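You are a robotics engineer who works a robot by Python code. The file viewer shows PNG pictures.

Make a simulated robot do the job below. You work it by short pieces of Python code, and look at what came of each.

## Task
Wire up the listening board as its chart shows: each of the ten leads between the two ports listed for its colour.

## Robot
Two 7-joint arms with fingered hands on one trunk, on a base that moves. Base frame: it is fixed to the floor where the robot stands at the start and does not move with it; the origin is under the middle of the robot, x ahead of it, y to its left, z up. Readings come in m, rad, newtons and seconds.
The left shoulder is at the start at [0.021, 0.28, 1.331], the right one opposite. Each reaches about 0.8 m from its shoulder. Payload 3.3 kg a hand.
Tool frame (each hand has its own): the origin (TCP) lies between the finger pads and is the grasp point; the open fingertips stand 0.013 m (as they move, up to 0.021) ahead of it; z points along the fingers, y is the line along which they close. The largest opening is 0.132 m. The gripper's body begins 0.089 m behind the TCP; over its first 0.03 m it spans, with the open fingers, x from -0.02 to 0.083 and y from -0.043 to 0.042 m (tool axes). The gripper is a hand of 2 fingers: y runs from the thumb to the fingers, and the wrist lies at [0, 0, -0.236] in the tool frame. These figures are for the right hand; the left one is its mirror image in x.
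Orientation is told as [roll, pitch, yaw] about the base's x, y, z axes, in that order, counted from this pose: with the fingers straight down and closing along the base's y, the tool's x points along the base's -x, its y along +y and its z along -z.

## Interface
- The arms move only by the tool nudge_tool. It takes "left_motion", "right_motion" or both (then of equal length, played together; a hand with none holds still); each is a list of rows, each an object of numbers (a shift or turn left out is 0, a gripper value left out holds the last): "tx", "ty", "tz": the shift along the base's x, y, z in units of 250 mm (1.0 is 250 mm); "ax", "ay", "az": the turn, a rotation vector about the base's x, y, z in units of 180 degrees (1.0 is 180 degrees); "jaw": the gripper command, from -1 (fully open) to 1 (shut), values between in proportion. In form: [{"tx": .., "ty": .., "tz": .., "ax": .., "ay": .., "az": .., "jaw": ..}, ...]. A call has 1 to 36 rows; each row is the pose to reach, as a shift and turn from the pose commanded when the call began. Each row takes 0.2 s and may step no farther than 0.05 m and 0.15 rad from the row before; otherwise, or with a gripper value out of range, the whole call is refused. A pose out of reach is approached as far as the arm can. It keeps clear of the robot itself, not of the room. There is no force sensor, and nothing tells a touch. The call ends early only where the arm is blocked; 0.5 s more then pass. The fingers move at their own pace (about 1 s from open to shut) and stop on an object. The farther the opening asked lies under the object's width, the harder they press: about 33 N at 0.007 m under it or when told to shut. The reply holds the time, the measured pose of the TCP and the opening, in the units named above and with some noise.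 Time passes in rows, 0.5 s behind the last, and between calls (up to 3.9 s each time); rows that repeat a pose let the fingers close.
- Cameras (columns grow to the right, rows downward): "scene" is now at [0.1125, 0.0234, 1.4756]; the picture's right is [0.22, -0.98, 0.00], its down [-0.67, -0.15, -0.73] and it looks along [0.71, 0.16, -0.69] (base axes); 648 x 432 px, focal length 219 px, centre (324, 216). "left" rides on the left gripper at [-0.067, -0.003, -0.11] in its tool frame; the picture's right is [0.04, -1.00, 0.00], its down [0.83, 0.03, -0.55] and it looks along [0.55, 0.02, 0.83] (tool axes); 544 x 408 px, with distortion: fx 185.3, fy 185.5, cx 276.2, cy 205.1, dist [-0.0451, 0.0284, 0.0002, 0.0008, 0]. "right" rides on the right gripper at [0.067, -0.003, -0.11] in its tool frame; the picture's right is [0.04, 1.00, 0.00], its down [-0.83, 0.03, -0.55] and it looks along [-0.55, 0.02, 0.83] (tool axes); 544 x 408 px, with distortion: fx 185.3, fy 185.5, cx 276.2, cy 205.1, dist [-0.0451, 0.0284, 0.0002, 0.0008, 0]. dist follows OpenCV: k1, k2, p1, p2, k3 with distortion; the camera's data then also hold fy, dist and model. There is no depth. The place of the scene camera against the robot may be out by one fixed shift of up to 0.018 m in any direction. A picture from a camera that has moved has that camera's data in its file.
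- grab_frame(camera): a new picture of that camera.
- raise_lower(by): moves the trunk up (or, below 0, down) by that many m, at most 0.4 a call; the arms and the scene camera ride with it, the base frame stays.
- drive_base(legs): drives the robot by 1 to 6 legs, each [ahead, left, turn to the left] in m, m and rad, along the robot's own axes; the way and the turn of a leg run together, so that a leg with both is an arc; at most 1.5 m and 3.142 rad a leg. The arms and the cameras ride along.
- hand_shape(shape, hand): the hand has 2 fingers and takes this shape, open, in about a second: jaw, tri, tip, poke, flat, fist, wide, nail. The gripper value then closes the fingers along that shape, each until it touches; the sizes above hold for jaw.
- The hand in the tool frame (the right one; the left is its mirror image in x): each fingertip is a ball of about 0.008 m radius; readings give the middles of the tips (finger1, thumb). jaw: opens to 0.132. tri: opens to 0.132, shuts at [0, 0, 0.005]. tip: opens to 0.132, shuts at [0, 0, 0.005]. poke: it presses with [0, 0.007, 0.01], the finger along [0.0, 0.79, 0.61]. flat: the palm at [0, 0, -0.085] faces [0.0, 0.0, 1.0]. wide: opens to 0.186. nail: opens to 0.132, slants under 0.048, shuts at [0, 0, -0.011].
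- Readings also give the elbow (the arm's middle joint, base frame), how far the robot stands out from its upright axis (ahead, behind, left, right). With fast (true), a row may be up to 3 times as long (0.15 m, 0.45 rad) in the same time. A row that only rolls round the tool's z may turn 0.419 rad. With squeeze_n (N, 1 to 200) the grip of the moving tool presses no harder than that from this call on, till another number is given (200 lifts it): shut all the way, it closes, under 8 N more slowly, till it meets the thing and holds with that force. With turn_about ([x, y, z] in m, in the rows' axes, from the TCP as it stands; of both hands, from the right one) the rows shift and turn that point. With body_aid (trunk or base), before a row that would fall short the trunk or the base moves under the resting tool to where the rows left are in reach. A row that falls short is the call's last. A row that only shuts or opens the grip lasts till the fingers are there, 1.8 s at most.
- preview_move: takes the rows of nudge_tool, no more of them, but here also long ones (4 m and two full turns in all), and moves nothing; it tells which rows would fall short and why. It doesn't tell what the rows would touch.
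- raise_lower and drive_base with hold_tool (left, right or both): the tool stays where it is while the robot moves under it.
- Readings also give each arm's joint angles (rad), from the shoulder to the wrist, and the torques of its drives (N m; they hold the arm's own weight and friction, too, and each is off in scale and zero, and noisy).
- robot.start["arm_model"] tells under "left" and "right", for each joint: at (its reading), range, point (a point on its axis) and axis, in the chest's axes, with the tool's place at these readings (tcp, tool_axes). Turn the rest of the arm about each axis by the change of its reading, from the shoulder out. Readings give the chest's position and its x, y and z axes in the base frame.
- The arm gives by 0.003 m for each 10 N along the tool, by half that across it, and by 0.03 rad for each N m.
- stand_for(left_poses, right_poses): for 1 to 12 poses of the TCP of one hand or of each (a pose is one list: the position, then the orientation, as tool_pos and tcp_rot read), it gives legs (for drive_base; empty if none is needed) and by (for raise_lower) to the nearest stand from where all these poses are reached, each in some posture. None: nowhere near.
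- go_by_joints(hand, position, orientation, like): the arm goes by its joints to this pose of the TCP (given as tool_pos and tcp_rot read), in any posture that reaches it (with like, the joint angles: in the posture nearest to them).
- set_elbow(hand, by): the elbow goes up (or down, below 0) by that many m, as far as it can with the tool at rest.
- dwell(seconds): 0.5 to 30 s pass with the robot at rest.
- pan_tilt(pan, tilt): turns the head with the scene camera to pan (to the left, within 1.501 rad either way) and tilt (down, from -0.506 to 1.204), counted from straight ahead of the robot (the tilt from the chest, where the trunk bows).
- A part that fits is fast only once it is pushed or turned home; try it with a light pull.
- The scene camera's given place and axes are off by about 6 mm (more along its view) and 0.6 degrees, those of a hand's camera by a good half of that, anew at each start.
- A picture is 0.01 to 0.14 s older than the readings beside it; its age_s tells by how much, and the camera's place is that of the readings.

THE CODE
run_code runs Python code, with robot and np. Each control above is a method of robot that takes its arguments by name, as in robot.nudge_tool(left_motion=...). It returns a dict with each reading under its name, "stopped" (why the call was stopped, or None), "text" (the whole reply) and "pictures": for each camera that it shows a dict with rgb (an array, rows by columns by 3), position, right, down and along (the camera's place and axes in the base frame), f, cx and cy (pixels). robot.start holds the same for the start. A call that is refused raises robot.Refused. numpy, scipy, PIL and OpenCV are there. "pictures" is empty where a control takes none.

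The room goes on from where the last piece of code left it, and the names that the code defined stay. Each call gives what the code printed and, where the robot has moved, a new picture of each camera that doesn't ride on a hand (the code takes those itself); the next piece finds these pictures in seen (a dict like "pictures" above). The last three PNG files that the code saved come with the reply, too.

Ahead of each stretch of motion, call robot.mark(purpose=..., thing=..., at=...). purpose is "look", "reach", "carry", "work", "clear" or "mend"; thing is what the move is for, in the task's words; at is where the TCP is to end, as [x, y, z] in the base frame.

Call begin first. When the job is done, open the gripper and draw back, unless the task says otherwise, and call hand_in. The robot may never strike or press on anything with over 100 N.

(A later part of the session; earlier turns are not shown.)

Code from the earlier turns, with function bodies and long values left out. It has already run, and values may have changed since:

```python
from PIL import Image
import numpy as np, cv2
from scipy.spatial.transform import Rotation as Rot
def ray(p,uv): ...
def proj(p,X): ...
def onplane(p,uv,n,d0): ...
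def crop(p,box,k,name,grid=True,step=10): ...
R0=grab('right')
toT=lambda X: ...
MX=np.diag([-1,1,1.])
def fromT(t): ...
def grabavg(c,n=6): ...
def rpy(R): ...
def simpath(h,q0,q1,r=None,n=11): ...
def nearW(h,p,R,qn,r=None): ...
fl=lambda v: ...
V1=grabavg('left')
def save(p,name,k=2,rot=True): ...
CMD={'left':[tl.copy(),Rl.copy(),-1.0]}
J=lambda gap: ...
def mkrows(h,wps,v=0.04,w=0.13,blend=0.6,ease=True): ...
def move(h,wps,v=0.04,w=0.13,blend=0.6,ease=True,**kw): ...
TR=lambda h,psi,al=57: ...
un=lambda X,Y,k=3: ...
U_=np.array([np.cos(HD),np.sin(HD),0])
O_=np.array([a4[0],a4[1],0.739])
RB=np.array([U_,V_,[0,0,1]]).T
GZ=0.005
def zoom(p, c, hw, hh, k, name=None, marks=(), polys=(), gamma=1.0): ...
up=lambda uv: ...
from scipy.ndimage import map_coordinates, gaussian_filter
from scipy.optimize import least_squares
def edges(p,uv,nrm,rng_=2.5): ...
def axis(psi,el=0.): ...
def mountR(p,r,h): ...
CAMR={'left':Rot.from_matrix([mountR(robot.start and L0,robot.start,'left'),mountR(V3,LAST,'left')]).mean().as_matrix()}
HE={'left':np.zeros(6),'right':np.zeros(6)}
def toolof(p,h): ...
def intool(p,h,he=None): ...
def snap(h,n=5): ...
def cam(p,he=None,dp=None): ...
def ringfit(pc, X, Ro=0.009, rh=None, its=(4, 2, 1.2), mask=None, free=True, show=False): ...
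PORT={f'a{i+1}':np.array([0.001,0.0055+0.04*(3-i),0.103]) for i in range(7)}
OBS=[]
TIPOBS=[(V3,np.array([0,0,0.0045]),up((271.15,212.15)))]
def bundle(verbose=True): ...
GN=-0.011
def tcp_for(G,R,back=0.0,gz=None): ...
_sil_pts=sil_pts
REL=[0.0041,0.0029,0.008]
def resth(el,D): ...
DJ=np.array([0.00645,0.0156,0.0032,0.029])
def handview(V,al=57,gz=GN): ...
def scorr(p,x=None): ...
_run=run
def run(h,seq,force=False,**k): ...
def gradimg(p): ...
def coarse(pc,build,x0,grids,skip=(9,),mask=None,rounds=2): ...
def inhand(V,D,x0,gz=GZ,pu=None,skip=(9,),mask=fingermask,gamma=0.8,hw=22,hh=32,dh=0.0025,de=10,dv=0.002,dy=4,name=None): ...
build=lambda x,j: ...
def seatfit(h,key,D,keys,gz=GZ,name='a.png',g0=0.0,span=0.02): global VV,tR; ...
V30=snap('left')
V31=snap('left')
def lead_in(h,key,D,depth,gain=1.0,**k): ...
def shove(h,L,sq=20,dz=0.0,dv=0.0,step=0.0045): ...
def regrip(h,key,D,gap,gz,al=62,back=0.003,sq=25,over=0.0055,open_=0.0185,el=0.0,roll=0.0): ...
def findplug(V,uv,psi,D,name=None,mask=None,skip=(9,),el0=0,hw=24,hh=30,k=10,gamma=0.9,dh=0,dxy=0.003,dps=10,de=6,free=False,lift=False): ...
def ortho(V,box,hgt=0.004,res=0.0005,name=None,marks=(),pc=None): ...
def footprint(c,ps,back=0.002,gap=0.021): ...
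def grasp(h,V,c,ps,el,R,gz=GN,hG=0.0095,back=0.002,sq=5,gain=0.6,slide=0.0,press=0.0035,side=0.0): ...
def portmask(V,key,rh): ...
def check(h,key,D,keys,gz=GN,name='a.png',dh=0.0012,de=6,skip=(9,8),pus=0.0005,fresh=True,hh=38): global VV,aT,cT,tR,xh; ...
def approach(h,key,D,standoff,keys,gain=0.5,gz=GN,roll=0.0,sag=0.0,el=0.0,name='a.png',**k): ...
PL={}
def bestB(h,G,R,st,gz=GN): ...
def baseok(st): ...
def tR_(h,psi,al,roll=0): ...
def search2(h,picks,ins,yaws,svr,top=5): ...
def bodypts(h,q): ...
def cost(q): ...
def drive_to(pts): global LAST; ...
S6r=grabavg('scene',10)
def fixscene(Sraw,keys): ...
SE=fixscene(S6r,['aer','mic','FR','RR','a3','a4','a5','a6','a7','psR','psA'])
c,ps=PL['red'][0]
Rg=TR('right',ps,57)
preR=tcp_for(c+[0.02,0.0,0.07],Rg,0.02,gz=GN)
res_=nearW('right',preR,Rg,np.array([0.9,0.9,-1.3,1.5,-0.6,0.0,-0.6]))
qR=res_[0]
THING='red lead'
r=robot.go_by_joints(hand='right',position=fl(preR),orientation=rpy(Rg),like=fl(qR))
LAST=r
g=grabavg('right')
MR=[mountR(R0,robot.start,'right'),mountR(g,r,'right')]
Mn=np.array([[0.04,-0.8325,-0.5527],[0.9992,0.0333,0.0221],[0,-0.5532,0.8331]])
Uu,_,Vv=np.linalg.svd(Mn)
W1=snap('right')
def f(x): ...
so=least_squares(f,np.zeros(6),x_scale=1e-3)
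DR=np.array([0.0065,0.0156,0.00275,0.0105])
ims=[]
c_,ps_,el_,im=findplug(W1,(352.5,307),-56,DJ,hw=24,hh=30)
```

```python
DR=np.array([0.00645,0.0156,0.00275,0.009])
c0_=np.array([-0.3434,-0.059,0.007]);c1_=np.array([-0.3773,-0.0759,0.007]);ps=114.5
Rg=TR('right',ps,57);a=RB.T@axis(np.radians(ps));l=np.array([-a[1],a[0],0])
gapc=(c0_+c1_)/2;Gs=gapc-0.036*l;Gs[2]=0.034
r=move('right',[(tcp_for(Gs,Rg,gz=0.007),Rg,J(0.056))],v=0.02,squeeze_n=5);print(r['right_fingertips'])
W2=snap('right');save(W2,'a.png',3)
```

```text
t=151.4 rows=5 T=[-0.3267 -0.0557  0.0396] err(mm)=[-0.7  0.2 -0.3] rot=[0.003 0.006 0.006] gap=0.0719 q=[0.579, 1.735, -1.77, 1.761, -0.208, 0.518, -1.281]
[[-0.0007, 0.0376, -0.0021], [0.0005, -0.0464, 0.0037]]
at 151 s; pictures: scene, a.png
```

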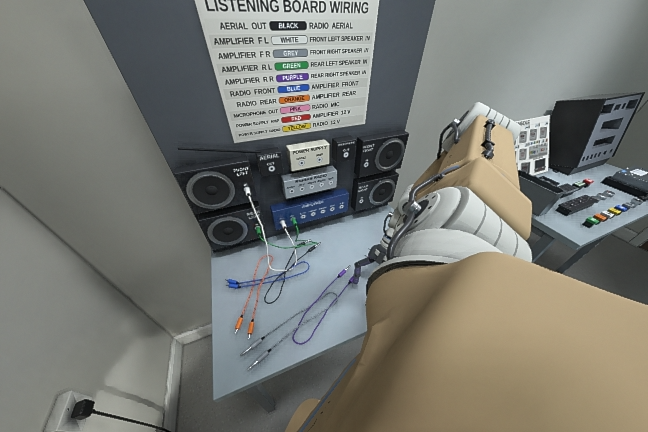

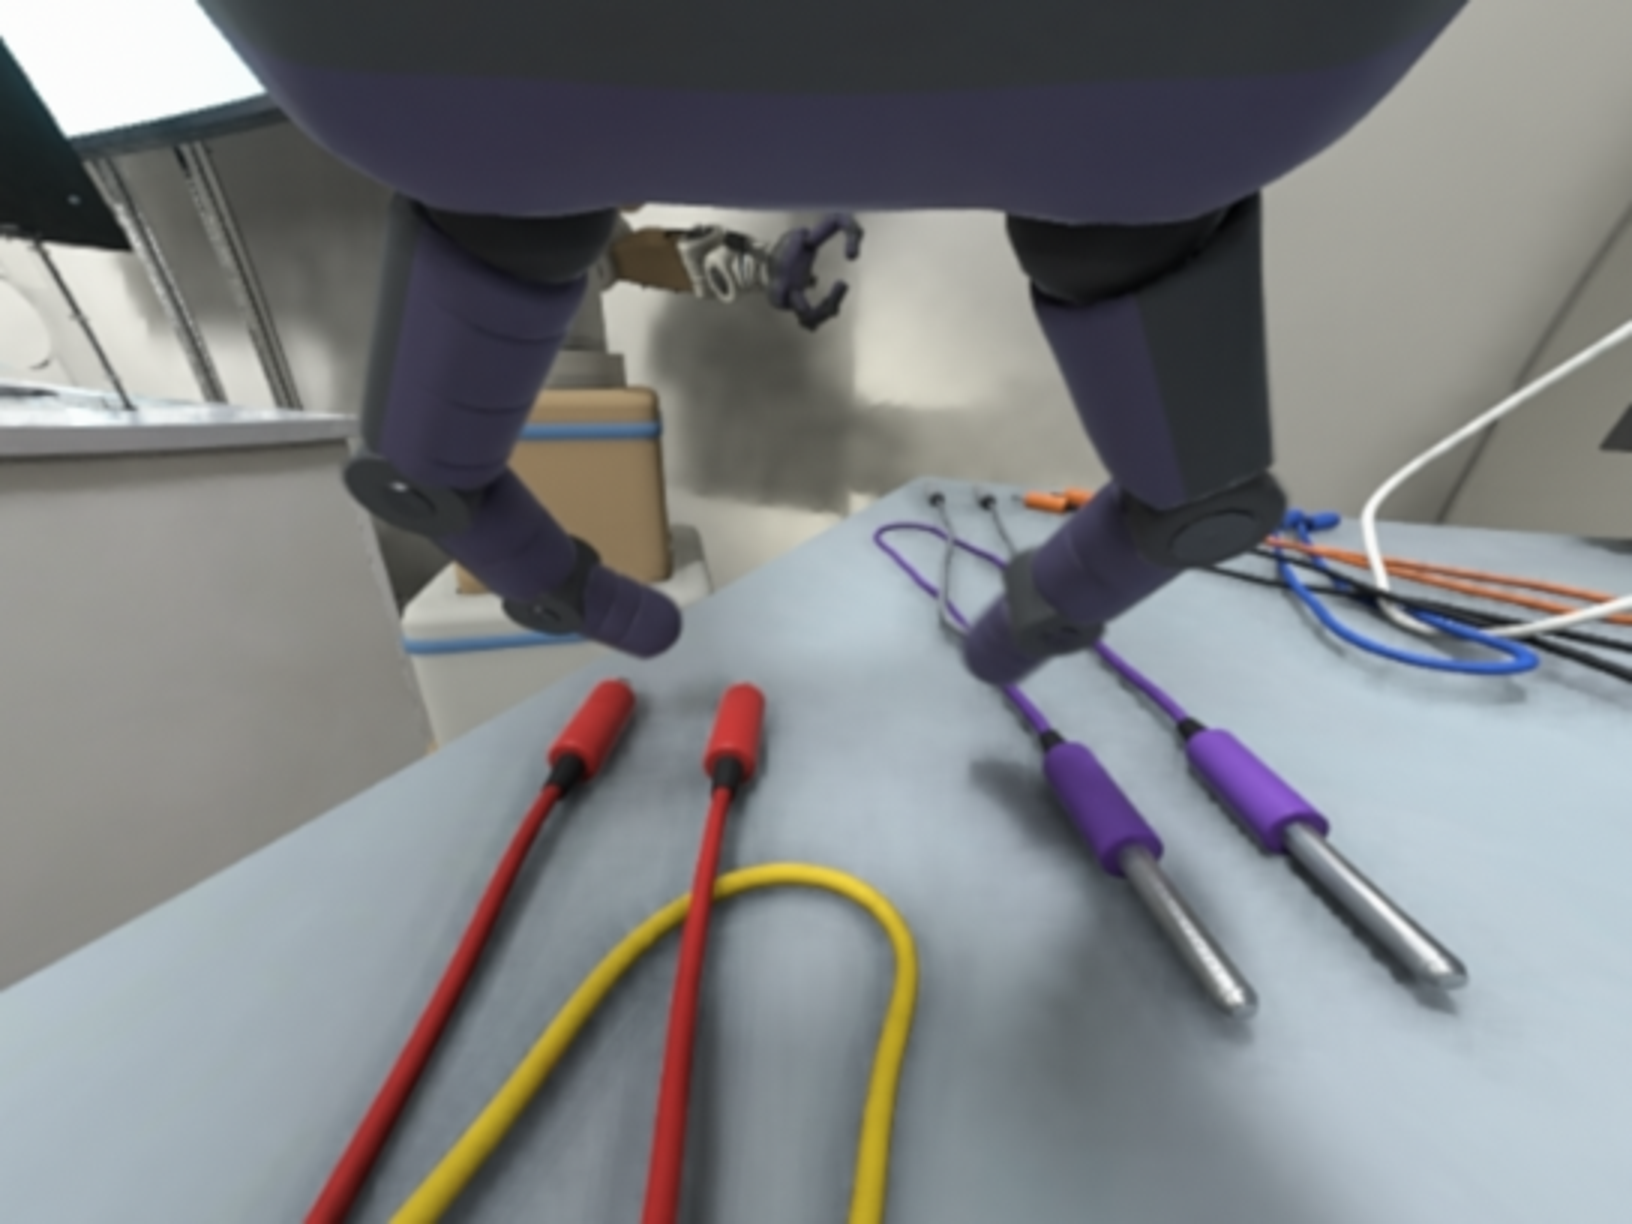

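```python
ca,pa,_,_=findplug(W2,(245,244),114,DR);cb,pb,_,_=findplug(W2,(197,243),113,DR)
def sweep(h,gapc,psi,side,dirn,dist,then,roll=7,gap=0.08,htip=0.0118,al=57,lead=2):
    # side: +1 left tip, -1 right tip; dirn: +1 to the left, -1 to the right
    aw=axis(np.radians(psi));lw=np.cross([0,0,1],aw);R=Rot.from_rotvec(-side*np.radians(roll)*aw).as_matrix()@TR(h,psi,al)
    ys=np.sign(R[:,1]@lw)*side;tipT=np.array([0,ys*(gap/2+0.007),0.0045])
    at=lambda d,hh:fromT([gapc[0],gapc[1],hh])+d*dirn*lw-R@tipT
    j=J(gap);seq=mkrows(h,[(at(0,0.03),R,j,0.02)],ease=False);seq+=[seq[-1]]*max(0,lead-len(seq))
    seq+=[(at(0,0.021),R,j),(at(0,0.014),R,j),(at(0.001,htip),R,j)]
    m=int(np.ceil(dist/0.007));seq+=[(at(d,htip),R,j) for d in np.linspace(0.001,dist,m+1)[1:]]
    seq+=[(at(dist-0.003,0.02),R,j),(at(dist-0.006,0.03),R,j)]
    keep=CMD[h];CMD[h]=[seq[-1][0],R,j];seq+=mkrows(h,then,v=0.015,ease=False);CMD[h]=keep
    return run(h,seq)
gapc=(ca+cb)/2;ps=114;cn=ca-0.024*l;Rg=TR('right',ps-4,57)
robot.mark(purpose='work',thing=THING,at=fl(tcp_for(cn,Rg,gz=GN)))
r=sweep('right',gapc,ps,+1,-1,0.028,[(tcp_for(cn+[0,0,0.028],Rg,0.004,gz=GN),Rg,J(0.02)),(tcp_for(cn+[0,0,0.017],Rg,0.004,gz=GN),Rg,None,0.004)],lead=3)
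print(r['right_fingertips']);W3=snap('right');save(W3,'a.png',3)
```

```text
plug [-0.3445 -0.0596  0.0074] psi,el [115.6  -1.5] [] rms 0.25 score 46.0
plug [-0.3789 -0.076   0.007 ] psi,el [114.8  -0.3] [] rms 0.27 score 50.4
t=155.4 rows=17 T=[-0.3233 -0.0473  0.0181] err(mm)=[ 0.6 -1.3 -0.4] rot=[-0.     0.002 -0.   ] gap=0.023 q=[0.555, 1.667, -1.833, 1.735, -0.065, 0.463, -1.178]
[[0.0001, 0.0185, -0.0113], [0.0002, -0.0199, -0.0108]]
at 155 s; pictures: scene, a.png
```

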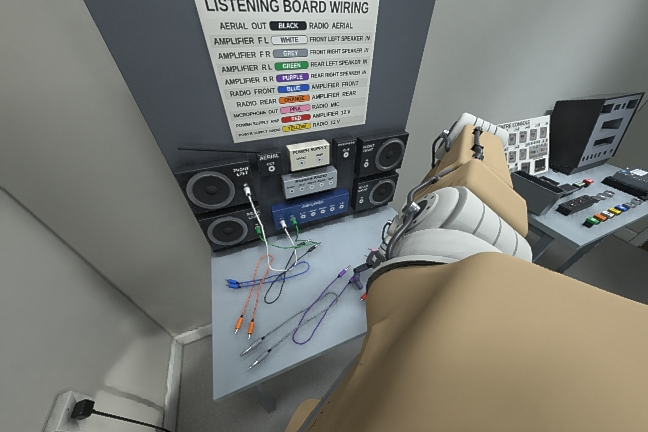

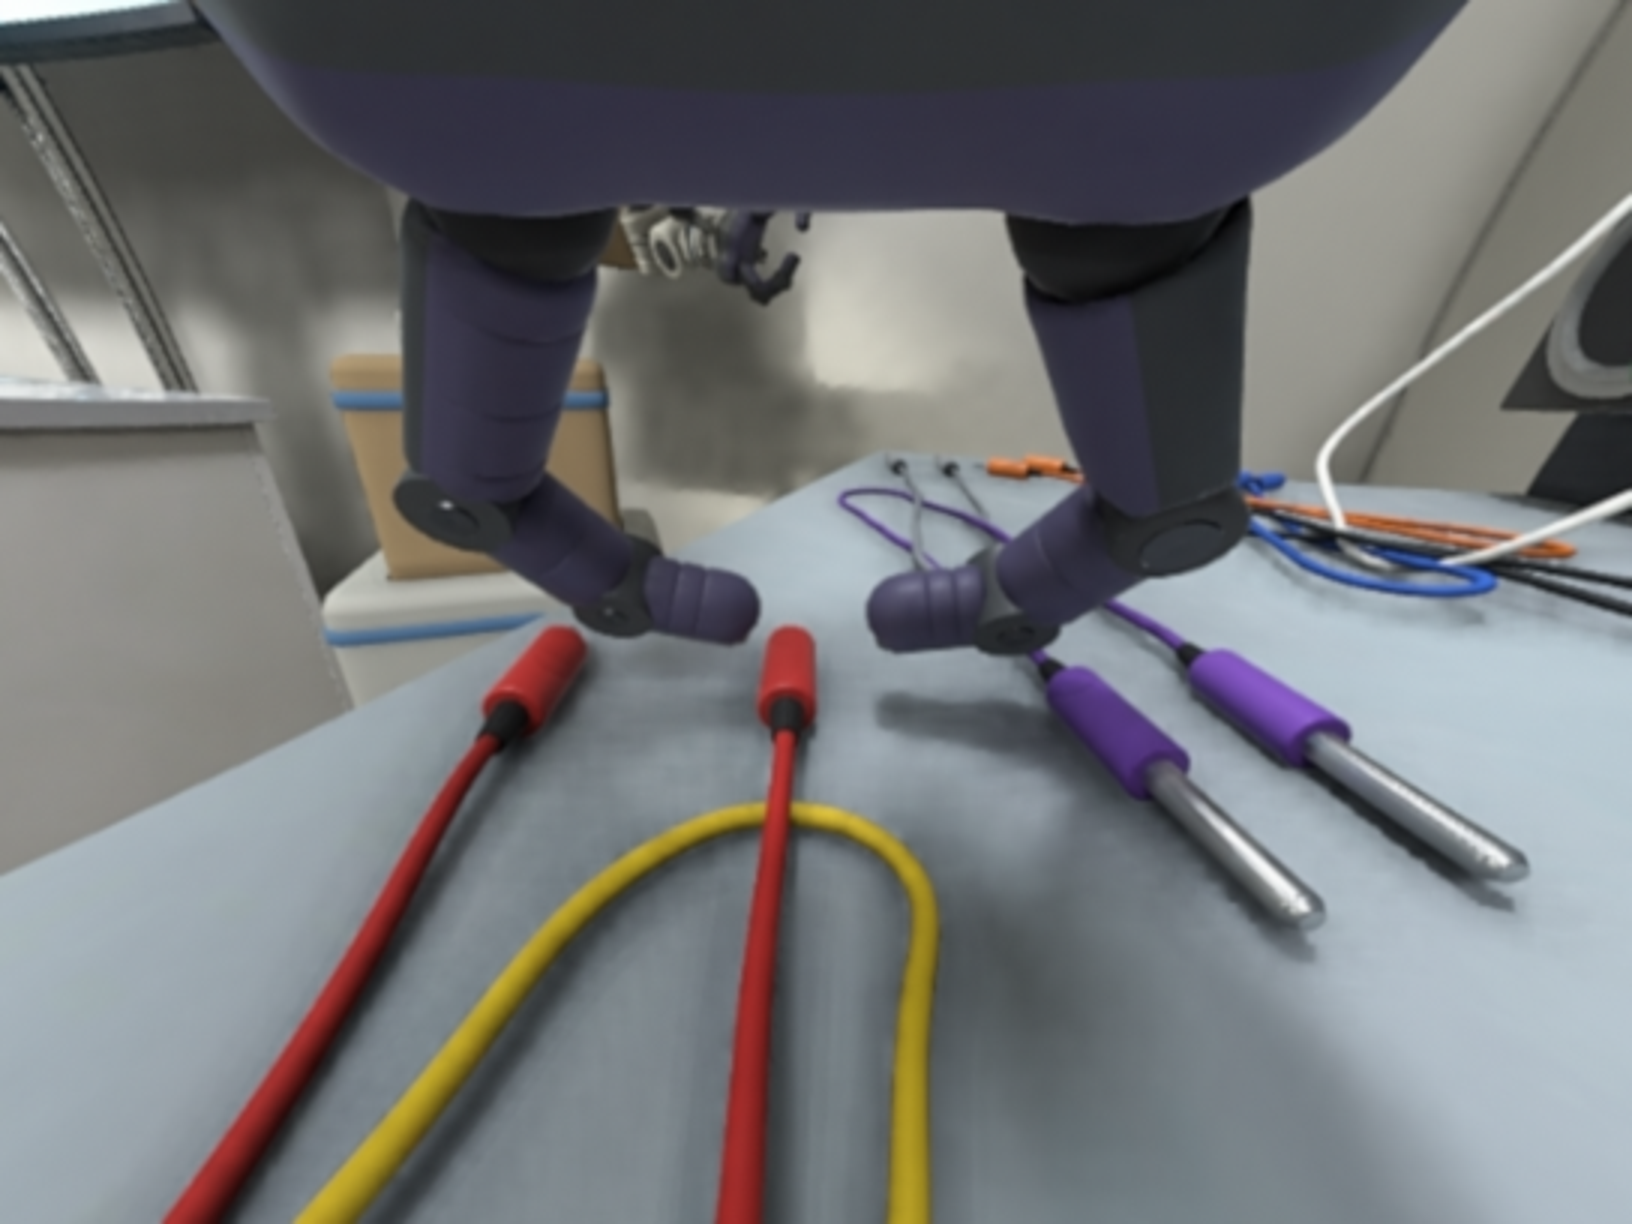

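```python
V_w=snap('right');c,ps,el,im=findplug(V_w,(262,225),109,DR,hw=50,hh=35);cb,pb,_,_=findplug(V_w,(178,226),114,DR);print('apart',np.linalg.norm(c-cb))
def ballc(V,uv,side):
    # circle through the inner outline of a fingertip
    pc=dict(V);x=np.array([*up(uv),12.5]);th=np.radians(np.linspace(-75,40,24))
    for rg in(2.5,1.5,1):
        e=np.c_[-side*np.cos(th),-np.sin(th)];p_=x[:2]+x[2]*e;s,g=edges(pc,p_,e,rg);q=p_+s[:,None]*e
        x=least_squares(lambda x:np.r_[np.linalg.norm(q-x[:2],axis=1)-x[2],(x[2]-13)*1.0],x,loss='soft_l1',f_scale=0.3).x
    return x
def pinch(V,uvl,uvr,gz=GN):
    a_,b_=ballc(V,uvl,+1),ballc(V,uvr,-1);m=(a_[:2]+b_[:2])/2;pc,t,Rn=handview(V,gz=gz);X=toT(onplane(pc,m,U_,U_@O_));print('balls',up(a_[:2]),up(b_[:2]),a_[2],b_[2],'pinch v,h',X[1:]*1e3);return X
X=pinch(V_w,(240,202),(302,202.5));pinch(V30,(241.8,200.8),(300.3,199.5))
Image.fromarray(im).save('a.png');print(r['right_fingertips'])
```

```text
plug [-0.3262 -0.0517  0.0071] psi,el [111.6  -0.5] [] rms 0.23 score 48.0
plug [-0.3787 -0.0757  0.007 ] psi,el [114.2  -0. ] [] rms 0.22 score 46.7
apart 0.057710849149465636
balls [240.7033 202.1262] [301.143  203.5914] 12.169292559595172 12.832956561437657 pinch v,h [-1.3788 -0.9909]
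balls [241.8472 201.5294] [299.5577 200.008 ] 13.040092847911831 12.380116290588873 pinch v,h [ 1.1401 -0.4444]
[[0.0001, 0.0185, -0.0113], [0.0002, -0.0199, -0.0108]]
at 155 s; pictures: a.png
```

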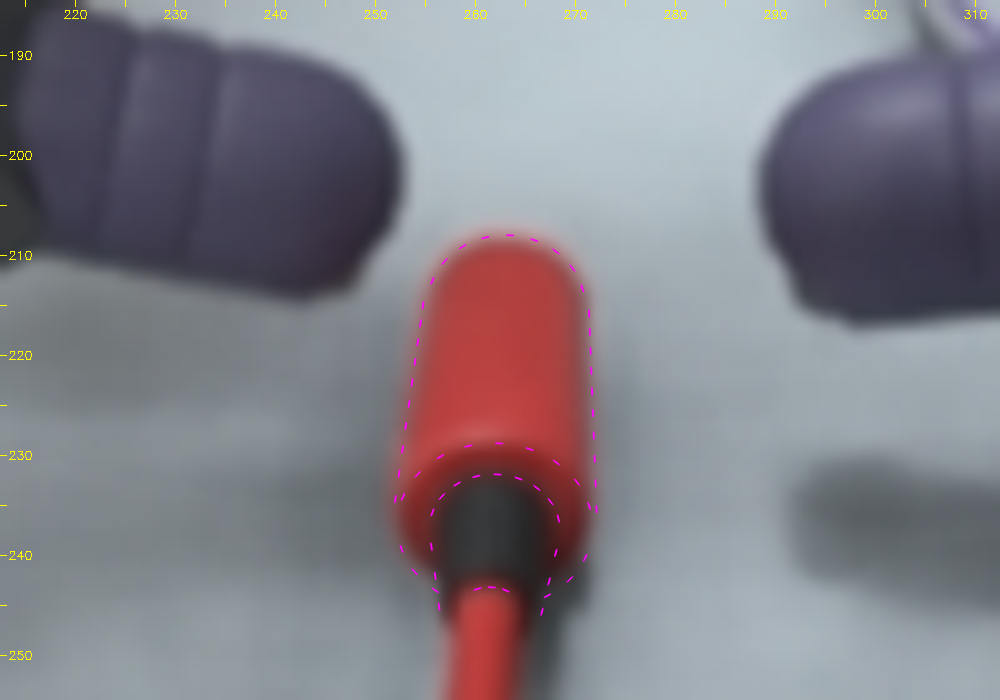

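```python
CH={'left':{GN:-0.0012,GZ:-0.0006},'right':{GN:-0.0014,GZ:-0.0008}};CV={'left':{GN:0.001,GZ:-0.0004},'right':{GN:-0.001,GZ:0.0}}
robot.mark(purpose='reach',thing=THING,at=fl(tcp_for(c,Rg,gz=GN)))
Rg=TR('right',ps,56)
r=grasp('right',V_w,c,ps,el,Rg,hG=0.0085,back=0.001,press=0)
W4=snap('right');cT,aT,xh,im=inhand(W4,DR,(0.001,-0.001,-0.003,0,0),gz=GN,pu=(0.001,0.002),hw=40,name='a.png',skip=(9,3,4))
```

```text
t=157.5 rows=8 T=[-0.3286 -0.0467 -0.0005] err(mm)=[ 0.7 -0.2  0.1] rot=[-0. -0. -0.] gap=0.0108 q=[0.529, 1.6, -1.861, 1.663, -0.009, 0.492, -1.19]
[1.3, 14.68, 0.88, 0.25, 0.04, 0.12, -0.11]
in hand: c(mm) [ 3.86 -1.49 -3.92] yaw,el [-0.27  0.02] rms 0.1 score 30.0
at 158 s; pictures: scene, a.png
```

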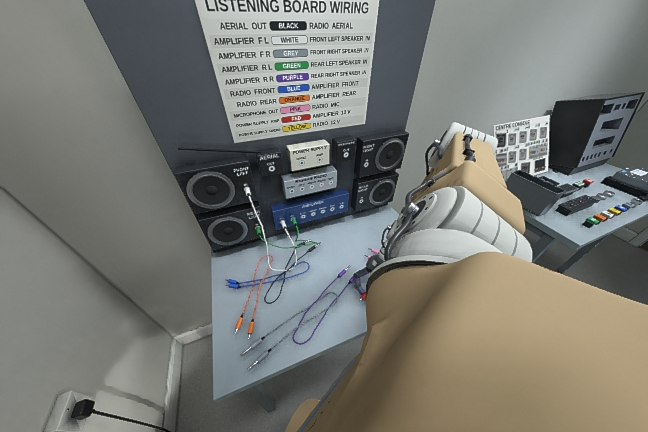

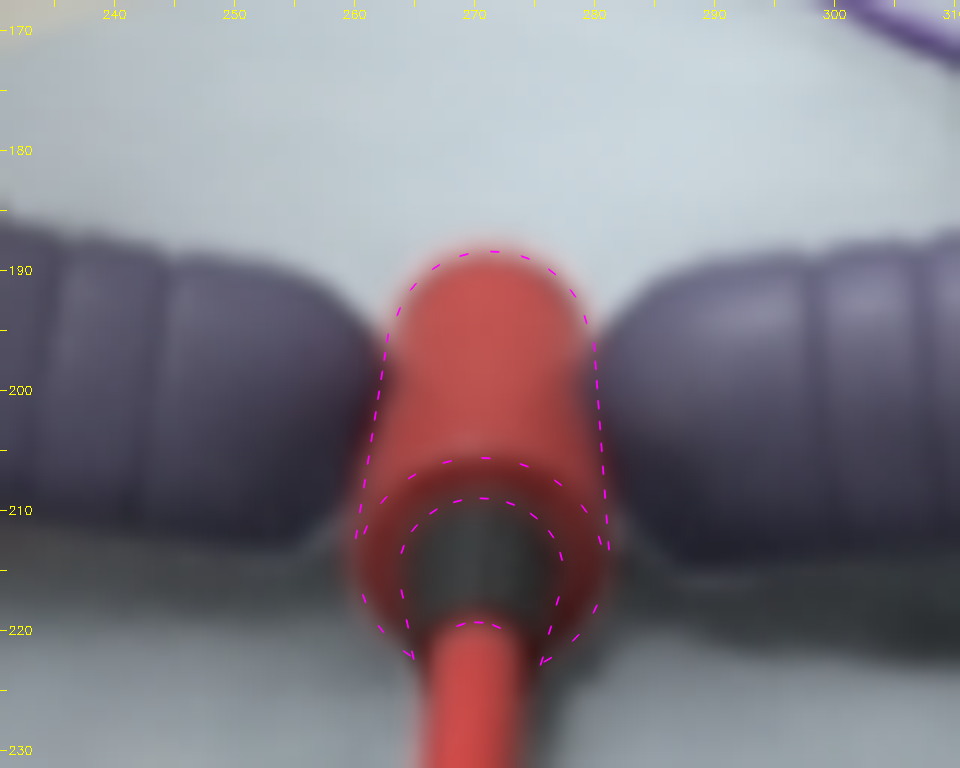

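```python
LOG=[]
_run2=_run
def _run(h,seq,**k):
    r=_run2(h,seq,**k);LOG.append((h,{k_:v for k_,v in r.items() if k_ not in('pictures','text')},[np.copy(x) for x in CMD[h]]));return r
W5=snap('right')
for V in(W3,V_w,W4,W5):
    t,R=toolof(V,'right');print(toT(t+R@[0,0,GN]),toT(V['tool'][0]+V['tool'][1]@[0,0,GN]),toT(V['cmd'][0]+V['cmd'][1]@[0,0,GN]))
print(LAST['right_fingertips'])
Image.fromarray(np.hstack([zoom(V31,(271,205),45,30,8,gamma=0.7),zoom(W5,(271,205),45,30,8,gamma=0.7)])).save('a.png')
```

```text
[-0.3218 -0.0527  0.0258] [-0.3215 -0.0528  0.0265] [-0.3219 -0.0517  0.0277]
[-0.3218 -0.0527  0.0258] [-0.3215 -0.0528  0.0265] [-0.3219 -0.0517  0.0277]
[-0.3271 -0.0517  0.0096] [-0.3267 -0.0521  0.0091] [-0.327  -0.0523  0.0085]
[-0.3271 -0.0517  0.0096] [-0.3267 -0.0521  0.0091] [-0.327  -0.0523  0.0085]
[[-0.0002, 0.0114, -0.0121], [-0.0005, -0.0146, -0.0115]]
at 158 s; pictures: a.png
```

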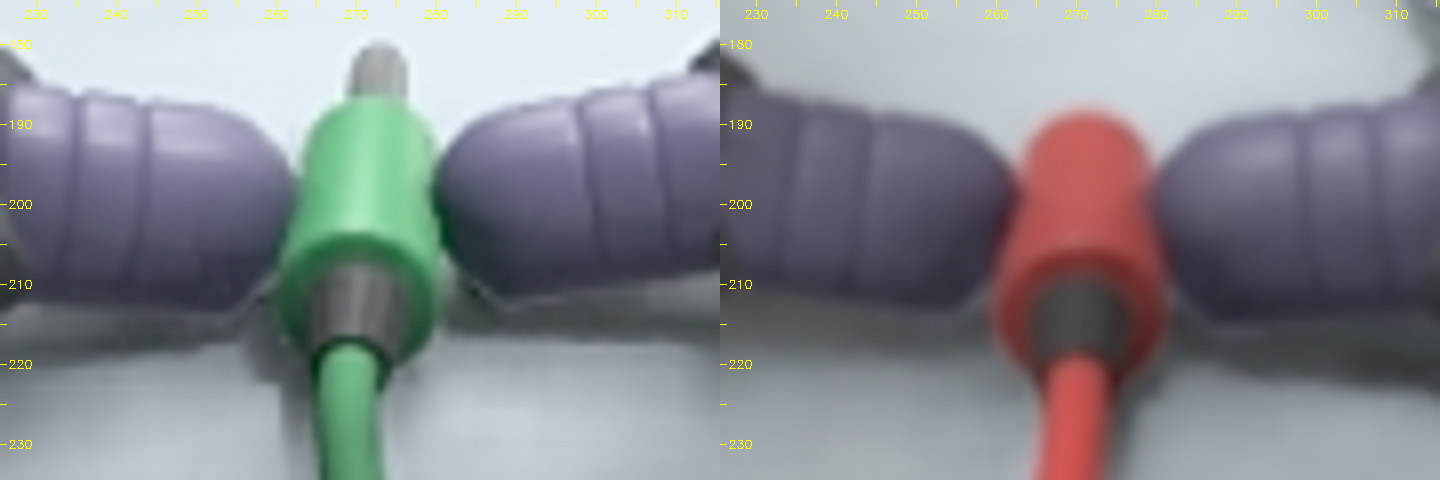

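```python
robot.mark(purpose='carry',thing=THING,at=fl(fromT(PORT['a3']+[-0.015,0,-0.005])))
p0=CMD['right'][0]
r=move('right',[(p0+[0,0,0.016],None,None,0.008),(fromT((-0.27,-0.035,0.055)),TR('right',80,57),None,0.03),(fromT((-0.15,0.0,0.105)),TR('right',18,58),None,0.035)],w=0.13)
W6=snap('right');save(W6,'a.png',3)
cT,aT,xh,im=inhand(W6,DR,xh+[0,0,0,0,0.05],gz=GN,pu=(0.002,0.0015),name='b.png',skip=(9,3,4),de=14)
```

```text
t=161.4 rows=17 T=[-0.1507 -0.0014  0.1044] err(mm)=[-0.7 -1.4 -0.6] rot=[ 0.001 -0.003 -0.   ] gap=0.0098 q=[0.855, 1.735, -1.599, 2.152, -0.335, -0.604, 0.468]
in hand: c(mm) [-1.03 -1.13  0.03] yaw,el [2.57 9.85] rms 0.18 score 24.4
at 162 s; pictures: scene, a.png, b.png
```

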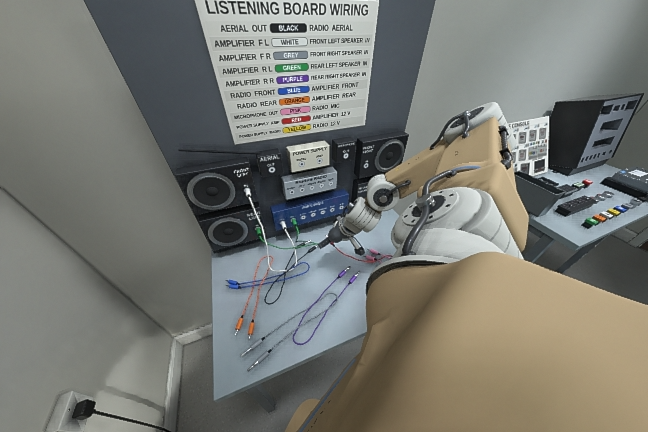

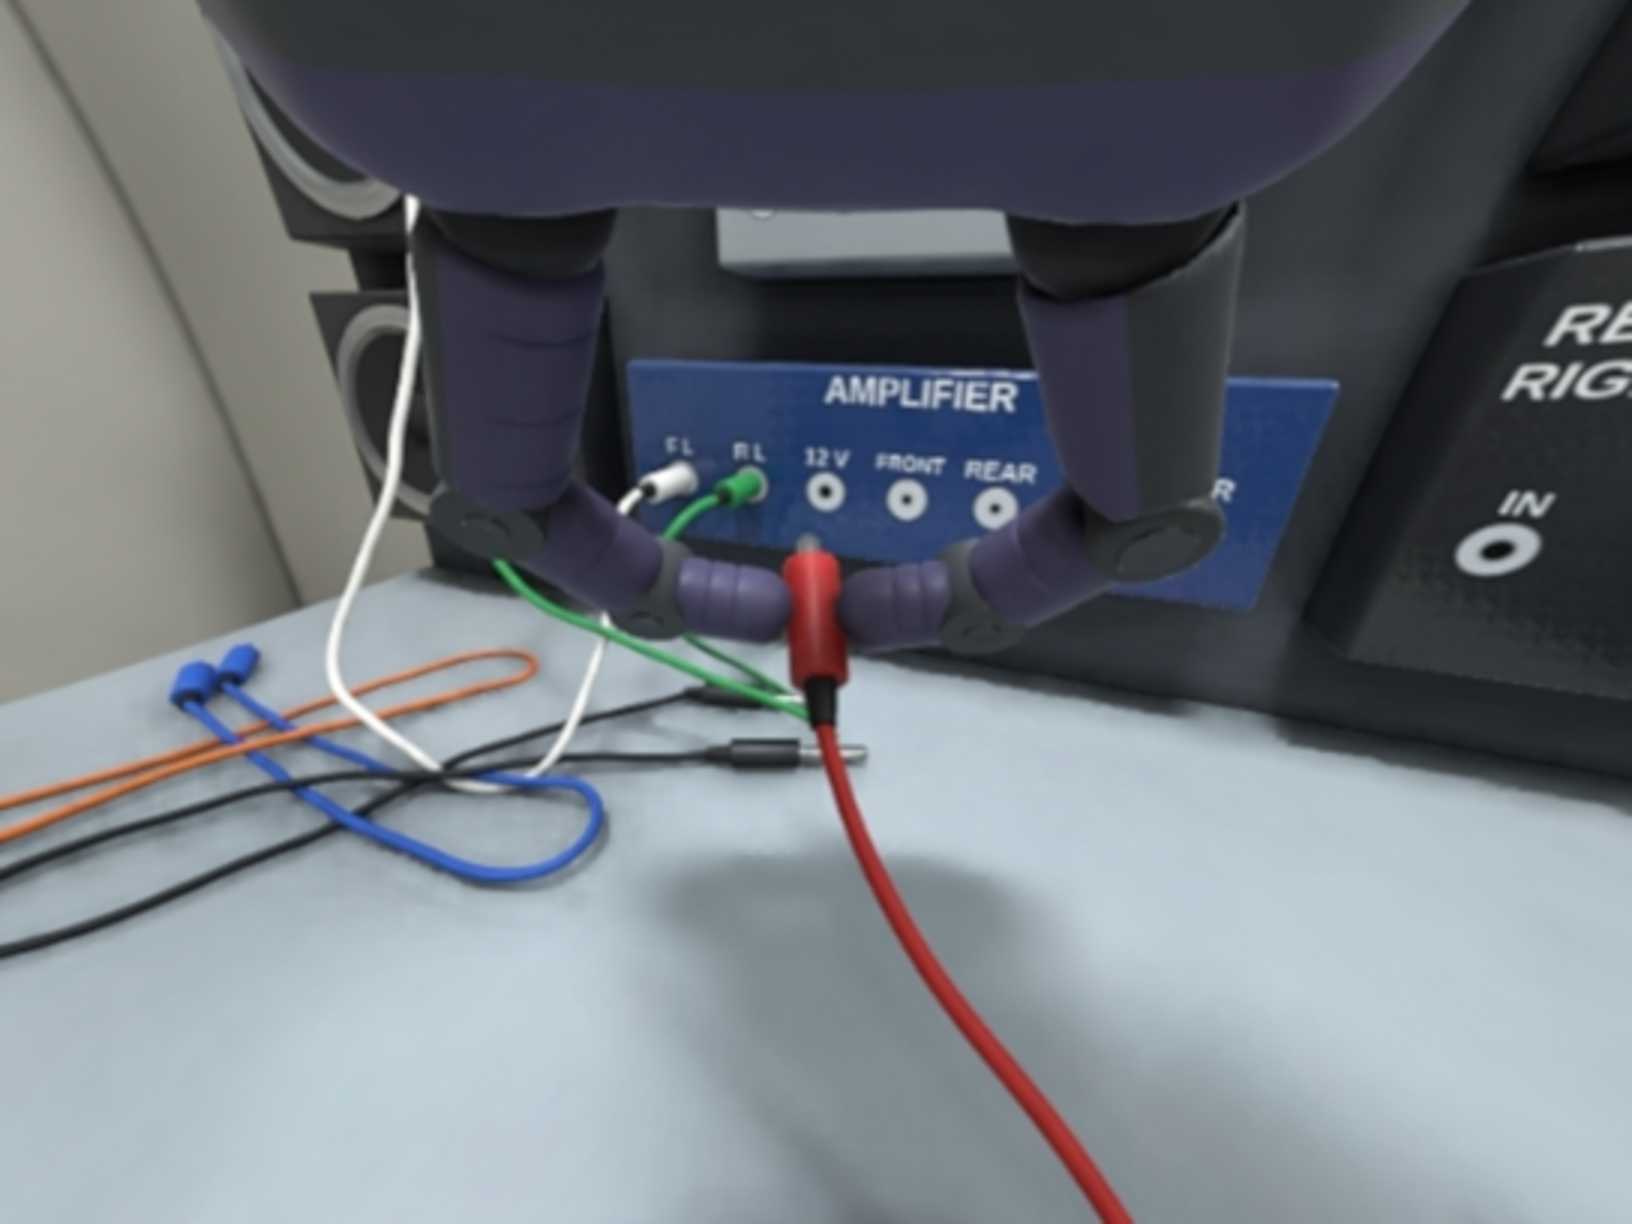

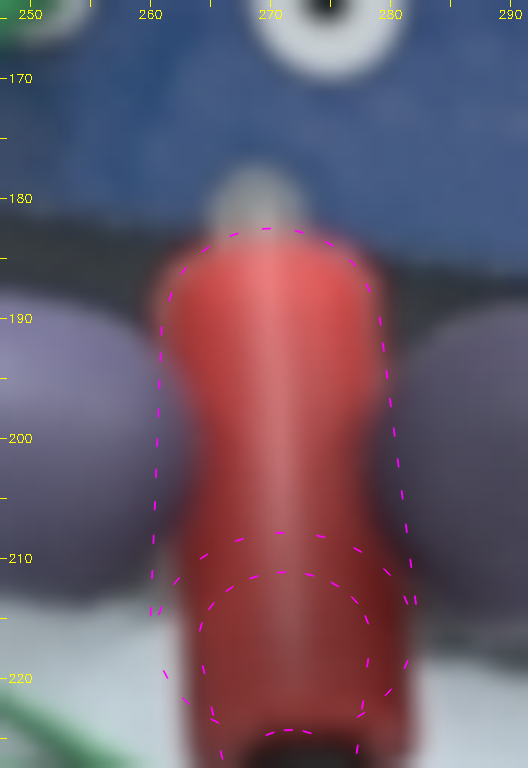

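```python
W6=snap('right');pc=cam(W6)
for k in('a3','a4','a5','RR'):
    uv,ro,e,fr,X=ringfit(pc,fromT(PORT[k]),its=(5,3,1.5));print(k,up(uv).round(2),round(ro*1e3,2),fr,((toT(X)-PORT[k])*1e3).round(2))
    if fr>0.7:OBS.append((W6,k,uv,0.2))
TIPOBS+=[(W1,np.array([0,0.0741,0.0051]),un(507,633)),(W1,np.array([0,-0.0766,0.0073]),un(1121,657))]
bundle(False)
ims=[]
for e0 in(0.6,0.8):
    cT,aT,xh,im=inhand(W6,DR,(0.004,-0.001,-0.002,0.05,e0),gz=GN,pu=(0.004,0.002),skip=(9,),de=10,dh=0.003,hh=42);ims.append(im)
Image.fromarray(np.hstack(ims)).save('a.png')
```

```text
a3 [274.94 163.22] 9.3 1.0 [-0.   -2.96 -0.37]
a4 [302.05 165.9 ] 9.21 1.0 [ 0.   -2.99 -0.46]
a5 [331.53 168.81] 9.17 0.9 [ 0.   -3.02 -0.39]
RR [498.78 182.88] 9.29 1.0 [ 0.   -4.   -0.75]
cost 37.0 n 236 max 2.4
left [-1.1125 -2.1653 -1.5905  7.3588 -0.4639  0.5824] [0.4966 0.4669 0.6336 0.865  1.3373 1.314 ]
right [-0.3365  1.5131 -0.7213 -3.5117 -1.0694 -3.6066] [0.6723 0.7722 0.7622 2.6929 3.3414 2.6767]
board [ -0.0325   4.0959 102.8902  12.18    40.0628] [0.5606 0.5127 0.6322 1.8288 0.0696]
in hand: c(mm) [ 6.95 -1.03 -7.65] yaw,el [ 2.89 36.37] rms 0.35 score 51.3
in hand: c(mm) [ 6.91 -1.02 -7.65] yaw,el [ 2.92 36.83] rms 0.31 score 50.9
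at 166 s; pictures: a.png
```

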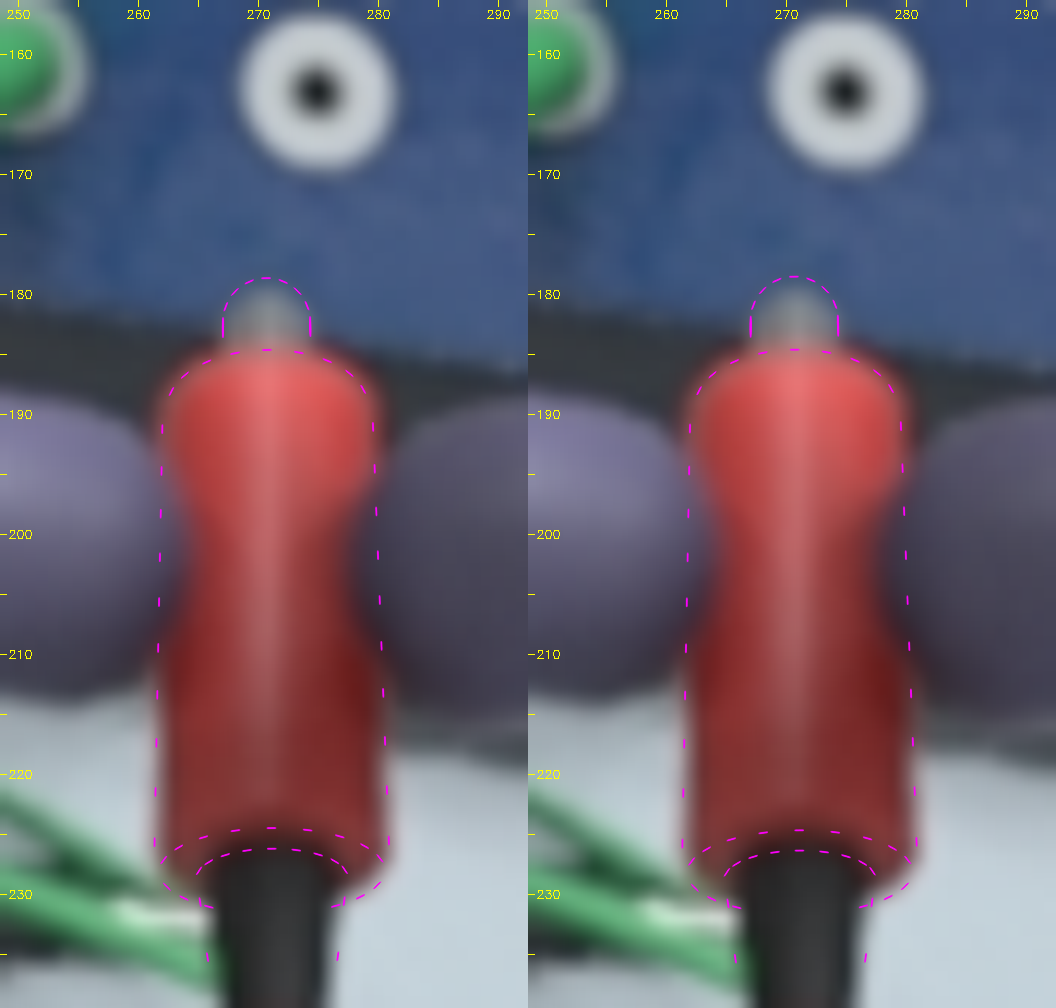

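```python
import inspect
print(CH,CV,xh,cT,aT)
VV=snap('right');save(VV,'a.png',2)
S=grabavg('scene');crop(S,(0,0,648,432),2,'s.png');
```

```text
{'left': {-0.011: -0.0012, 0.005: -0.0006}, 'right': {-0.011: -0.0014, 0.005: -0.0008}} {'left': {-0.011: 0.001, 0.005: -0.0004}, 'right': {-0.011: -0.001, 0.005: 0.0}} [ 0.0069 -0.001  -0.0077  0.051   0.6428] [-0.0016 -0.001  -0.0008] [-0.9969  0.0408 -0.0674]
at 170 s; pictures: a.png, s.png
```

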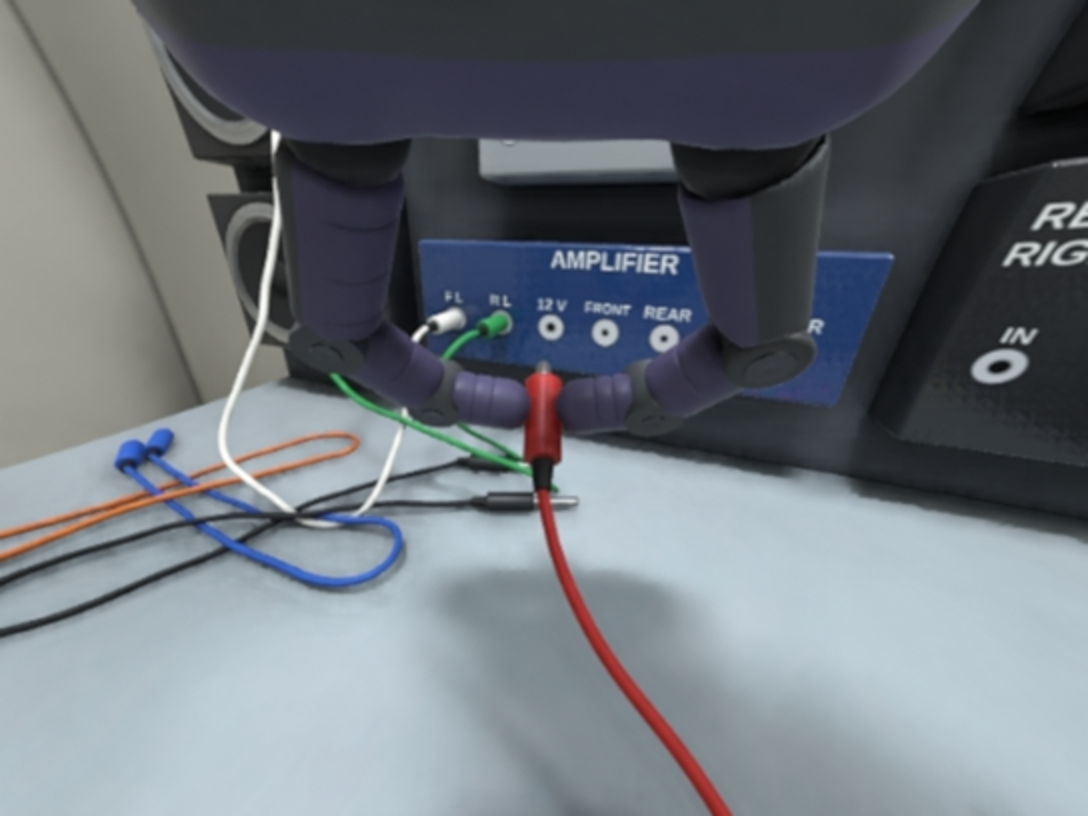

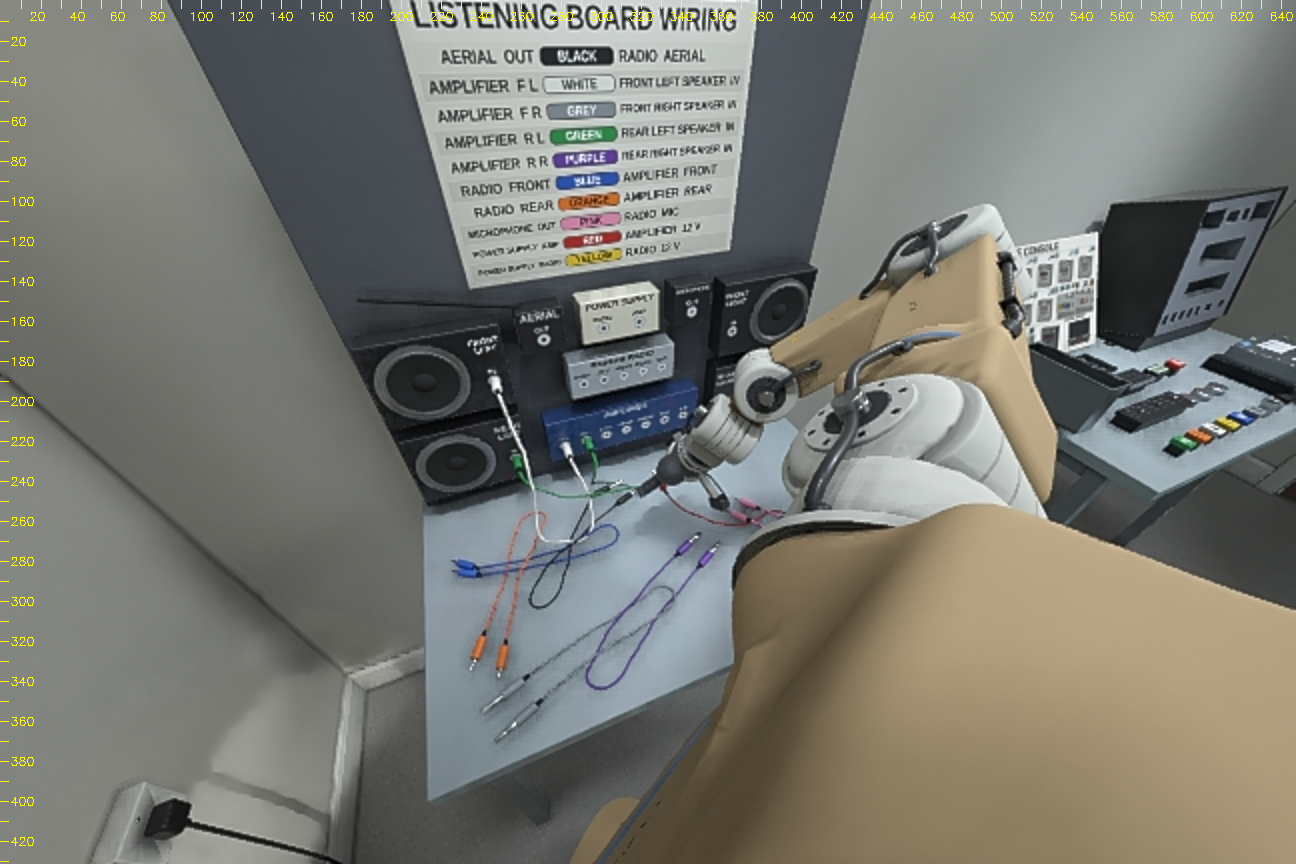

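```python
print(LAST.keys())
print({k:v for k,v in LAST.items() if k.startswith('right') and 'pict' not in k})
VV=snap('right',10)
im=zoom(VV,(272,212),30,40,12,'a.png',gamma=0.8)
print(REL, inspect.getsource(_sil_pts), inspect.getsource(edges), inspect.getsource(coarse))
```

```text
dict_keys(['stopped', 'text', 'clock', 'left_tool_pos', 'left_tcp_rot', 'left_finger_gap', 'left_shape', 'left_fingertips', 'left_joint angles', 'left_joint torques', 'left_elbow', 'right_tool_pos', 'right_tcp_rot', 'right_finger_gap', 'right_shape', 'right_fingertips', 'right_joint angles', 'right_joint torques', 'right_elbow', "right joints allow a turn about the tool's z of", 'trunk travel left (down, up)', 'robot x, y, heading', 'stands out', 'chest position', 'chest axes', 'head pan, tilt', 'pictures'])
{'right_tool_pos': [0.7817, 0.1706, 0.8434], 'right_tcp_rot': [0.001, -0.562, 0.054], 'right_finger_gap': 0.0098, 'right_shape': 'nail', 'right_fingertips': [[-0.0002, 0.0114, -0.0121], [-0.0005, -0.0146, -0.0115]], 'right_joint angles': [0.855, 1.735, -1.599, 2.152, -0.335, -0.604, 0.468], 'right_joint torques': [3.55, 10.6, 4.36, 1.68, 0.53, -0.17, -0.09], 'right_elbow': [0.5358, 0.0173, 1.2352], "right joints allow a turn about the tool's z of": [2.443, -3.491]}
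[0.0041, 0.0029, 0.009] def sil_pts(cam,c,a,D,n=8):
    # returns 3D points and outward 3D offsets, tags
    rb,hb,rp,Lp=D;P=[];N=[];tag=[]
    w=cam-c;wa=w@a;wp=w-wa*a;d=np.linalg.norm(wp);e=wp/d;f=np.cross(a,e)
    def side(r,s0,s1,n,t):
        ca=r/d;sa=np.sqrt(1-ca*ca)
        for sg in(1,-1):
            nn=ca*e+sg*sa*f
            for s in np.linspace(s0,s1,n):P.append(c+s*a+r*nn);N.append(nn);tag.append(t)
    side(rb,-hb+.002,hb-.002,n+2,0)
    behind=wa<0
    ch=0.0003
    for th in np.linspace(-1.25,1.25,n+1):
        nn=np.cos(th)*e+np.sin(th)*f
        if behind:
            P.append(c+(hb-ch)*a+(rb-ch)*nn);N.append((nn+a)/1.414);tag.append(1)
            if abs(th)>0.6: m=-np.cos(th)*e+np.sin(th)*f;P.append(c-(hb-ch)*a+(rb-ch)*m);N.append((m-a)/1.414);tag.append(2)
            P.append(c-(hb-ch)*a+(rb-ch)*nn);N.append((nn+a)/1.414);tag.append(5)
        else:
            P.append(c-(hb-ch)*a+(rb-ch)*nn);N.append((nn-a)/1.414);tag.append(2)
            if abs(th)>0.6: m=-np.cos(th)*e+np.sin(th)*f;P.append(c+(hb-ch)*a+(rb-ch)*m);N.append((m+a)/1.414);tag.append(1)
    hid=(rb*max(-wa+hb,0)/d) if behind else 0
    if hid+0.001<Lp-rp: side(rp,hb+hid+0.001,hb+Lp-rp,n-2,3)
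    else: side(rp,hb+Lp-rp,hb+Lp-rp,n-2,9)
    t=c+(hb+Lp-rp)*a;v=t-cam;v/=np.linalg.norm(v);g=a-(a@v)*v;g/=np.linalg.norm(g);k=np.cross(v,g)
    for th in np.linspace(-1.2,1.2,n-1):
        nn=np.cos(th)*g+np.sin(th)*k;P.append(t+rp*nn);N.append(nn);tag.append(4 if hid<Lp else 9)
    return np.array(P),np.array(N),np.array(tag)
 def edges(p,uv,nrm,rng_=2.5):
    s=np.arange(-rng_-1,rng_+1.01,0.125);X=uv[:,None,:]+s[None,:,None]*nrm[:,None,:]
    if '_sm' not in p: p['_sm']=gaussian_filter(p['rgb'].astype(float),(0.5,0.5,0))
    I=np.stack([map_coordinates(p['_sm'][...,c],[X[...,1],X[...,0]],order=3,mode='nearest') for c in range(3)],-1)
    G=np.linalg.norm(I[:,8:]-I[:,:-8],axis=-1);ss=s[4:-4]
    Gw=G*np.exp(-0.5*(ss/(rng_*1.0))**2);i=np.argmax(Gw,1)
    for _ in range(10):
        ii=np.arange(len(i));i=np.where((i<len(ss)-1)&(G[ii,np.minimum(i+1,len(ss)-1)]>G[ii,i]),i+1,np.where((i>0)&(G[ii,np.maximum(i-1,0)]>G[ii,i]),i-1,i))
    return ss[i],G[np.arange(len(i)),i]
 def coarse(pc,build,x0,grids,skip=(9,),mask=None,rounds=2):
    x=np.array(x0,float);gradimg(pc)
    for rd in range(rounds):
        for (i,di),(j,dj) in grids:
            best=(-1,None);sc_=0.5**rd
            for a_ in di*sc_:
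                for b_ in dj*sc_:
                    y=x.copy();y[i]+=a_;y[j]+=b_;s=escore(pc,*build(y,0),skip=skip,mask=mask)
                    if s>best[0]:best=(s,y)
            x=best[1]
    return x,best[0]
at 174 s; pictures: a.png
```

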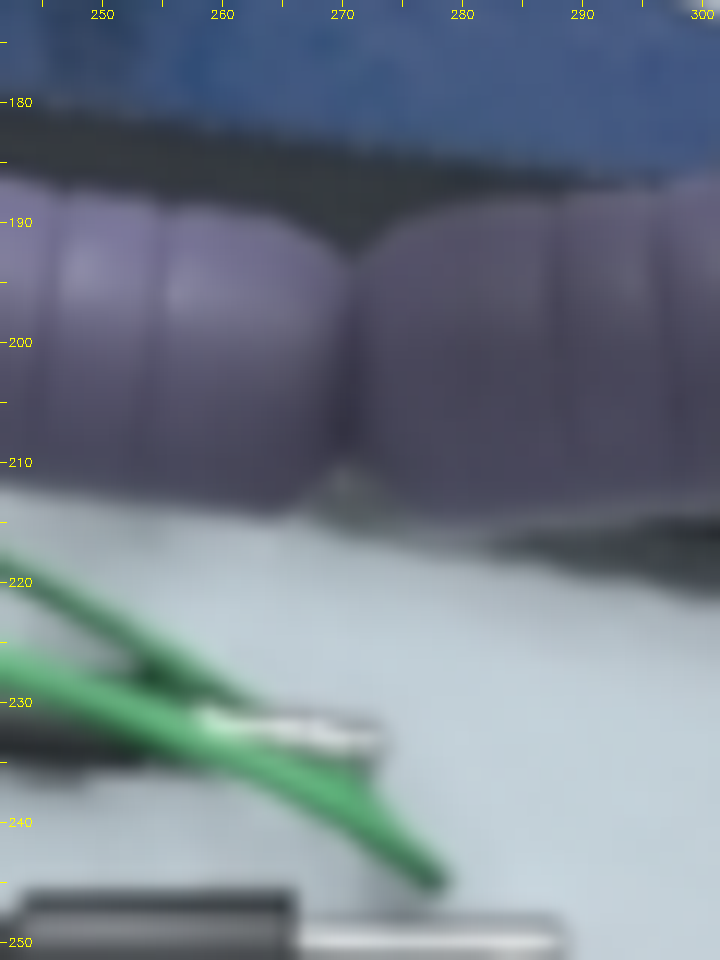

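```python
VV=snap('right',6);save(VV,'a.png',2)
ortho(VV,(-0.30,0.0,-0.16,0.14),res=0.0004,name='b.png')
S=grabavg('scene');crop(S,(290,210,420,330),8,'s.png');
```

```text
at 174 s; pictures: a.png, b.png, s.png
```

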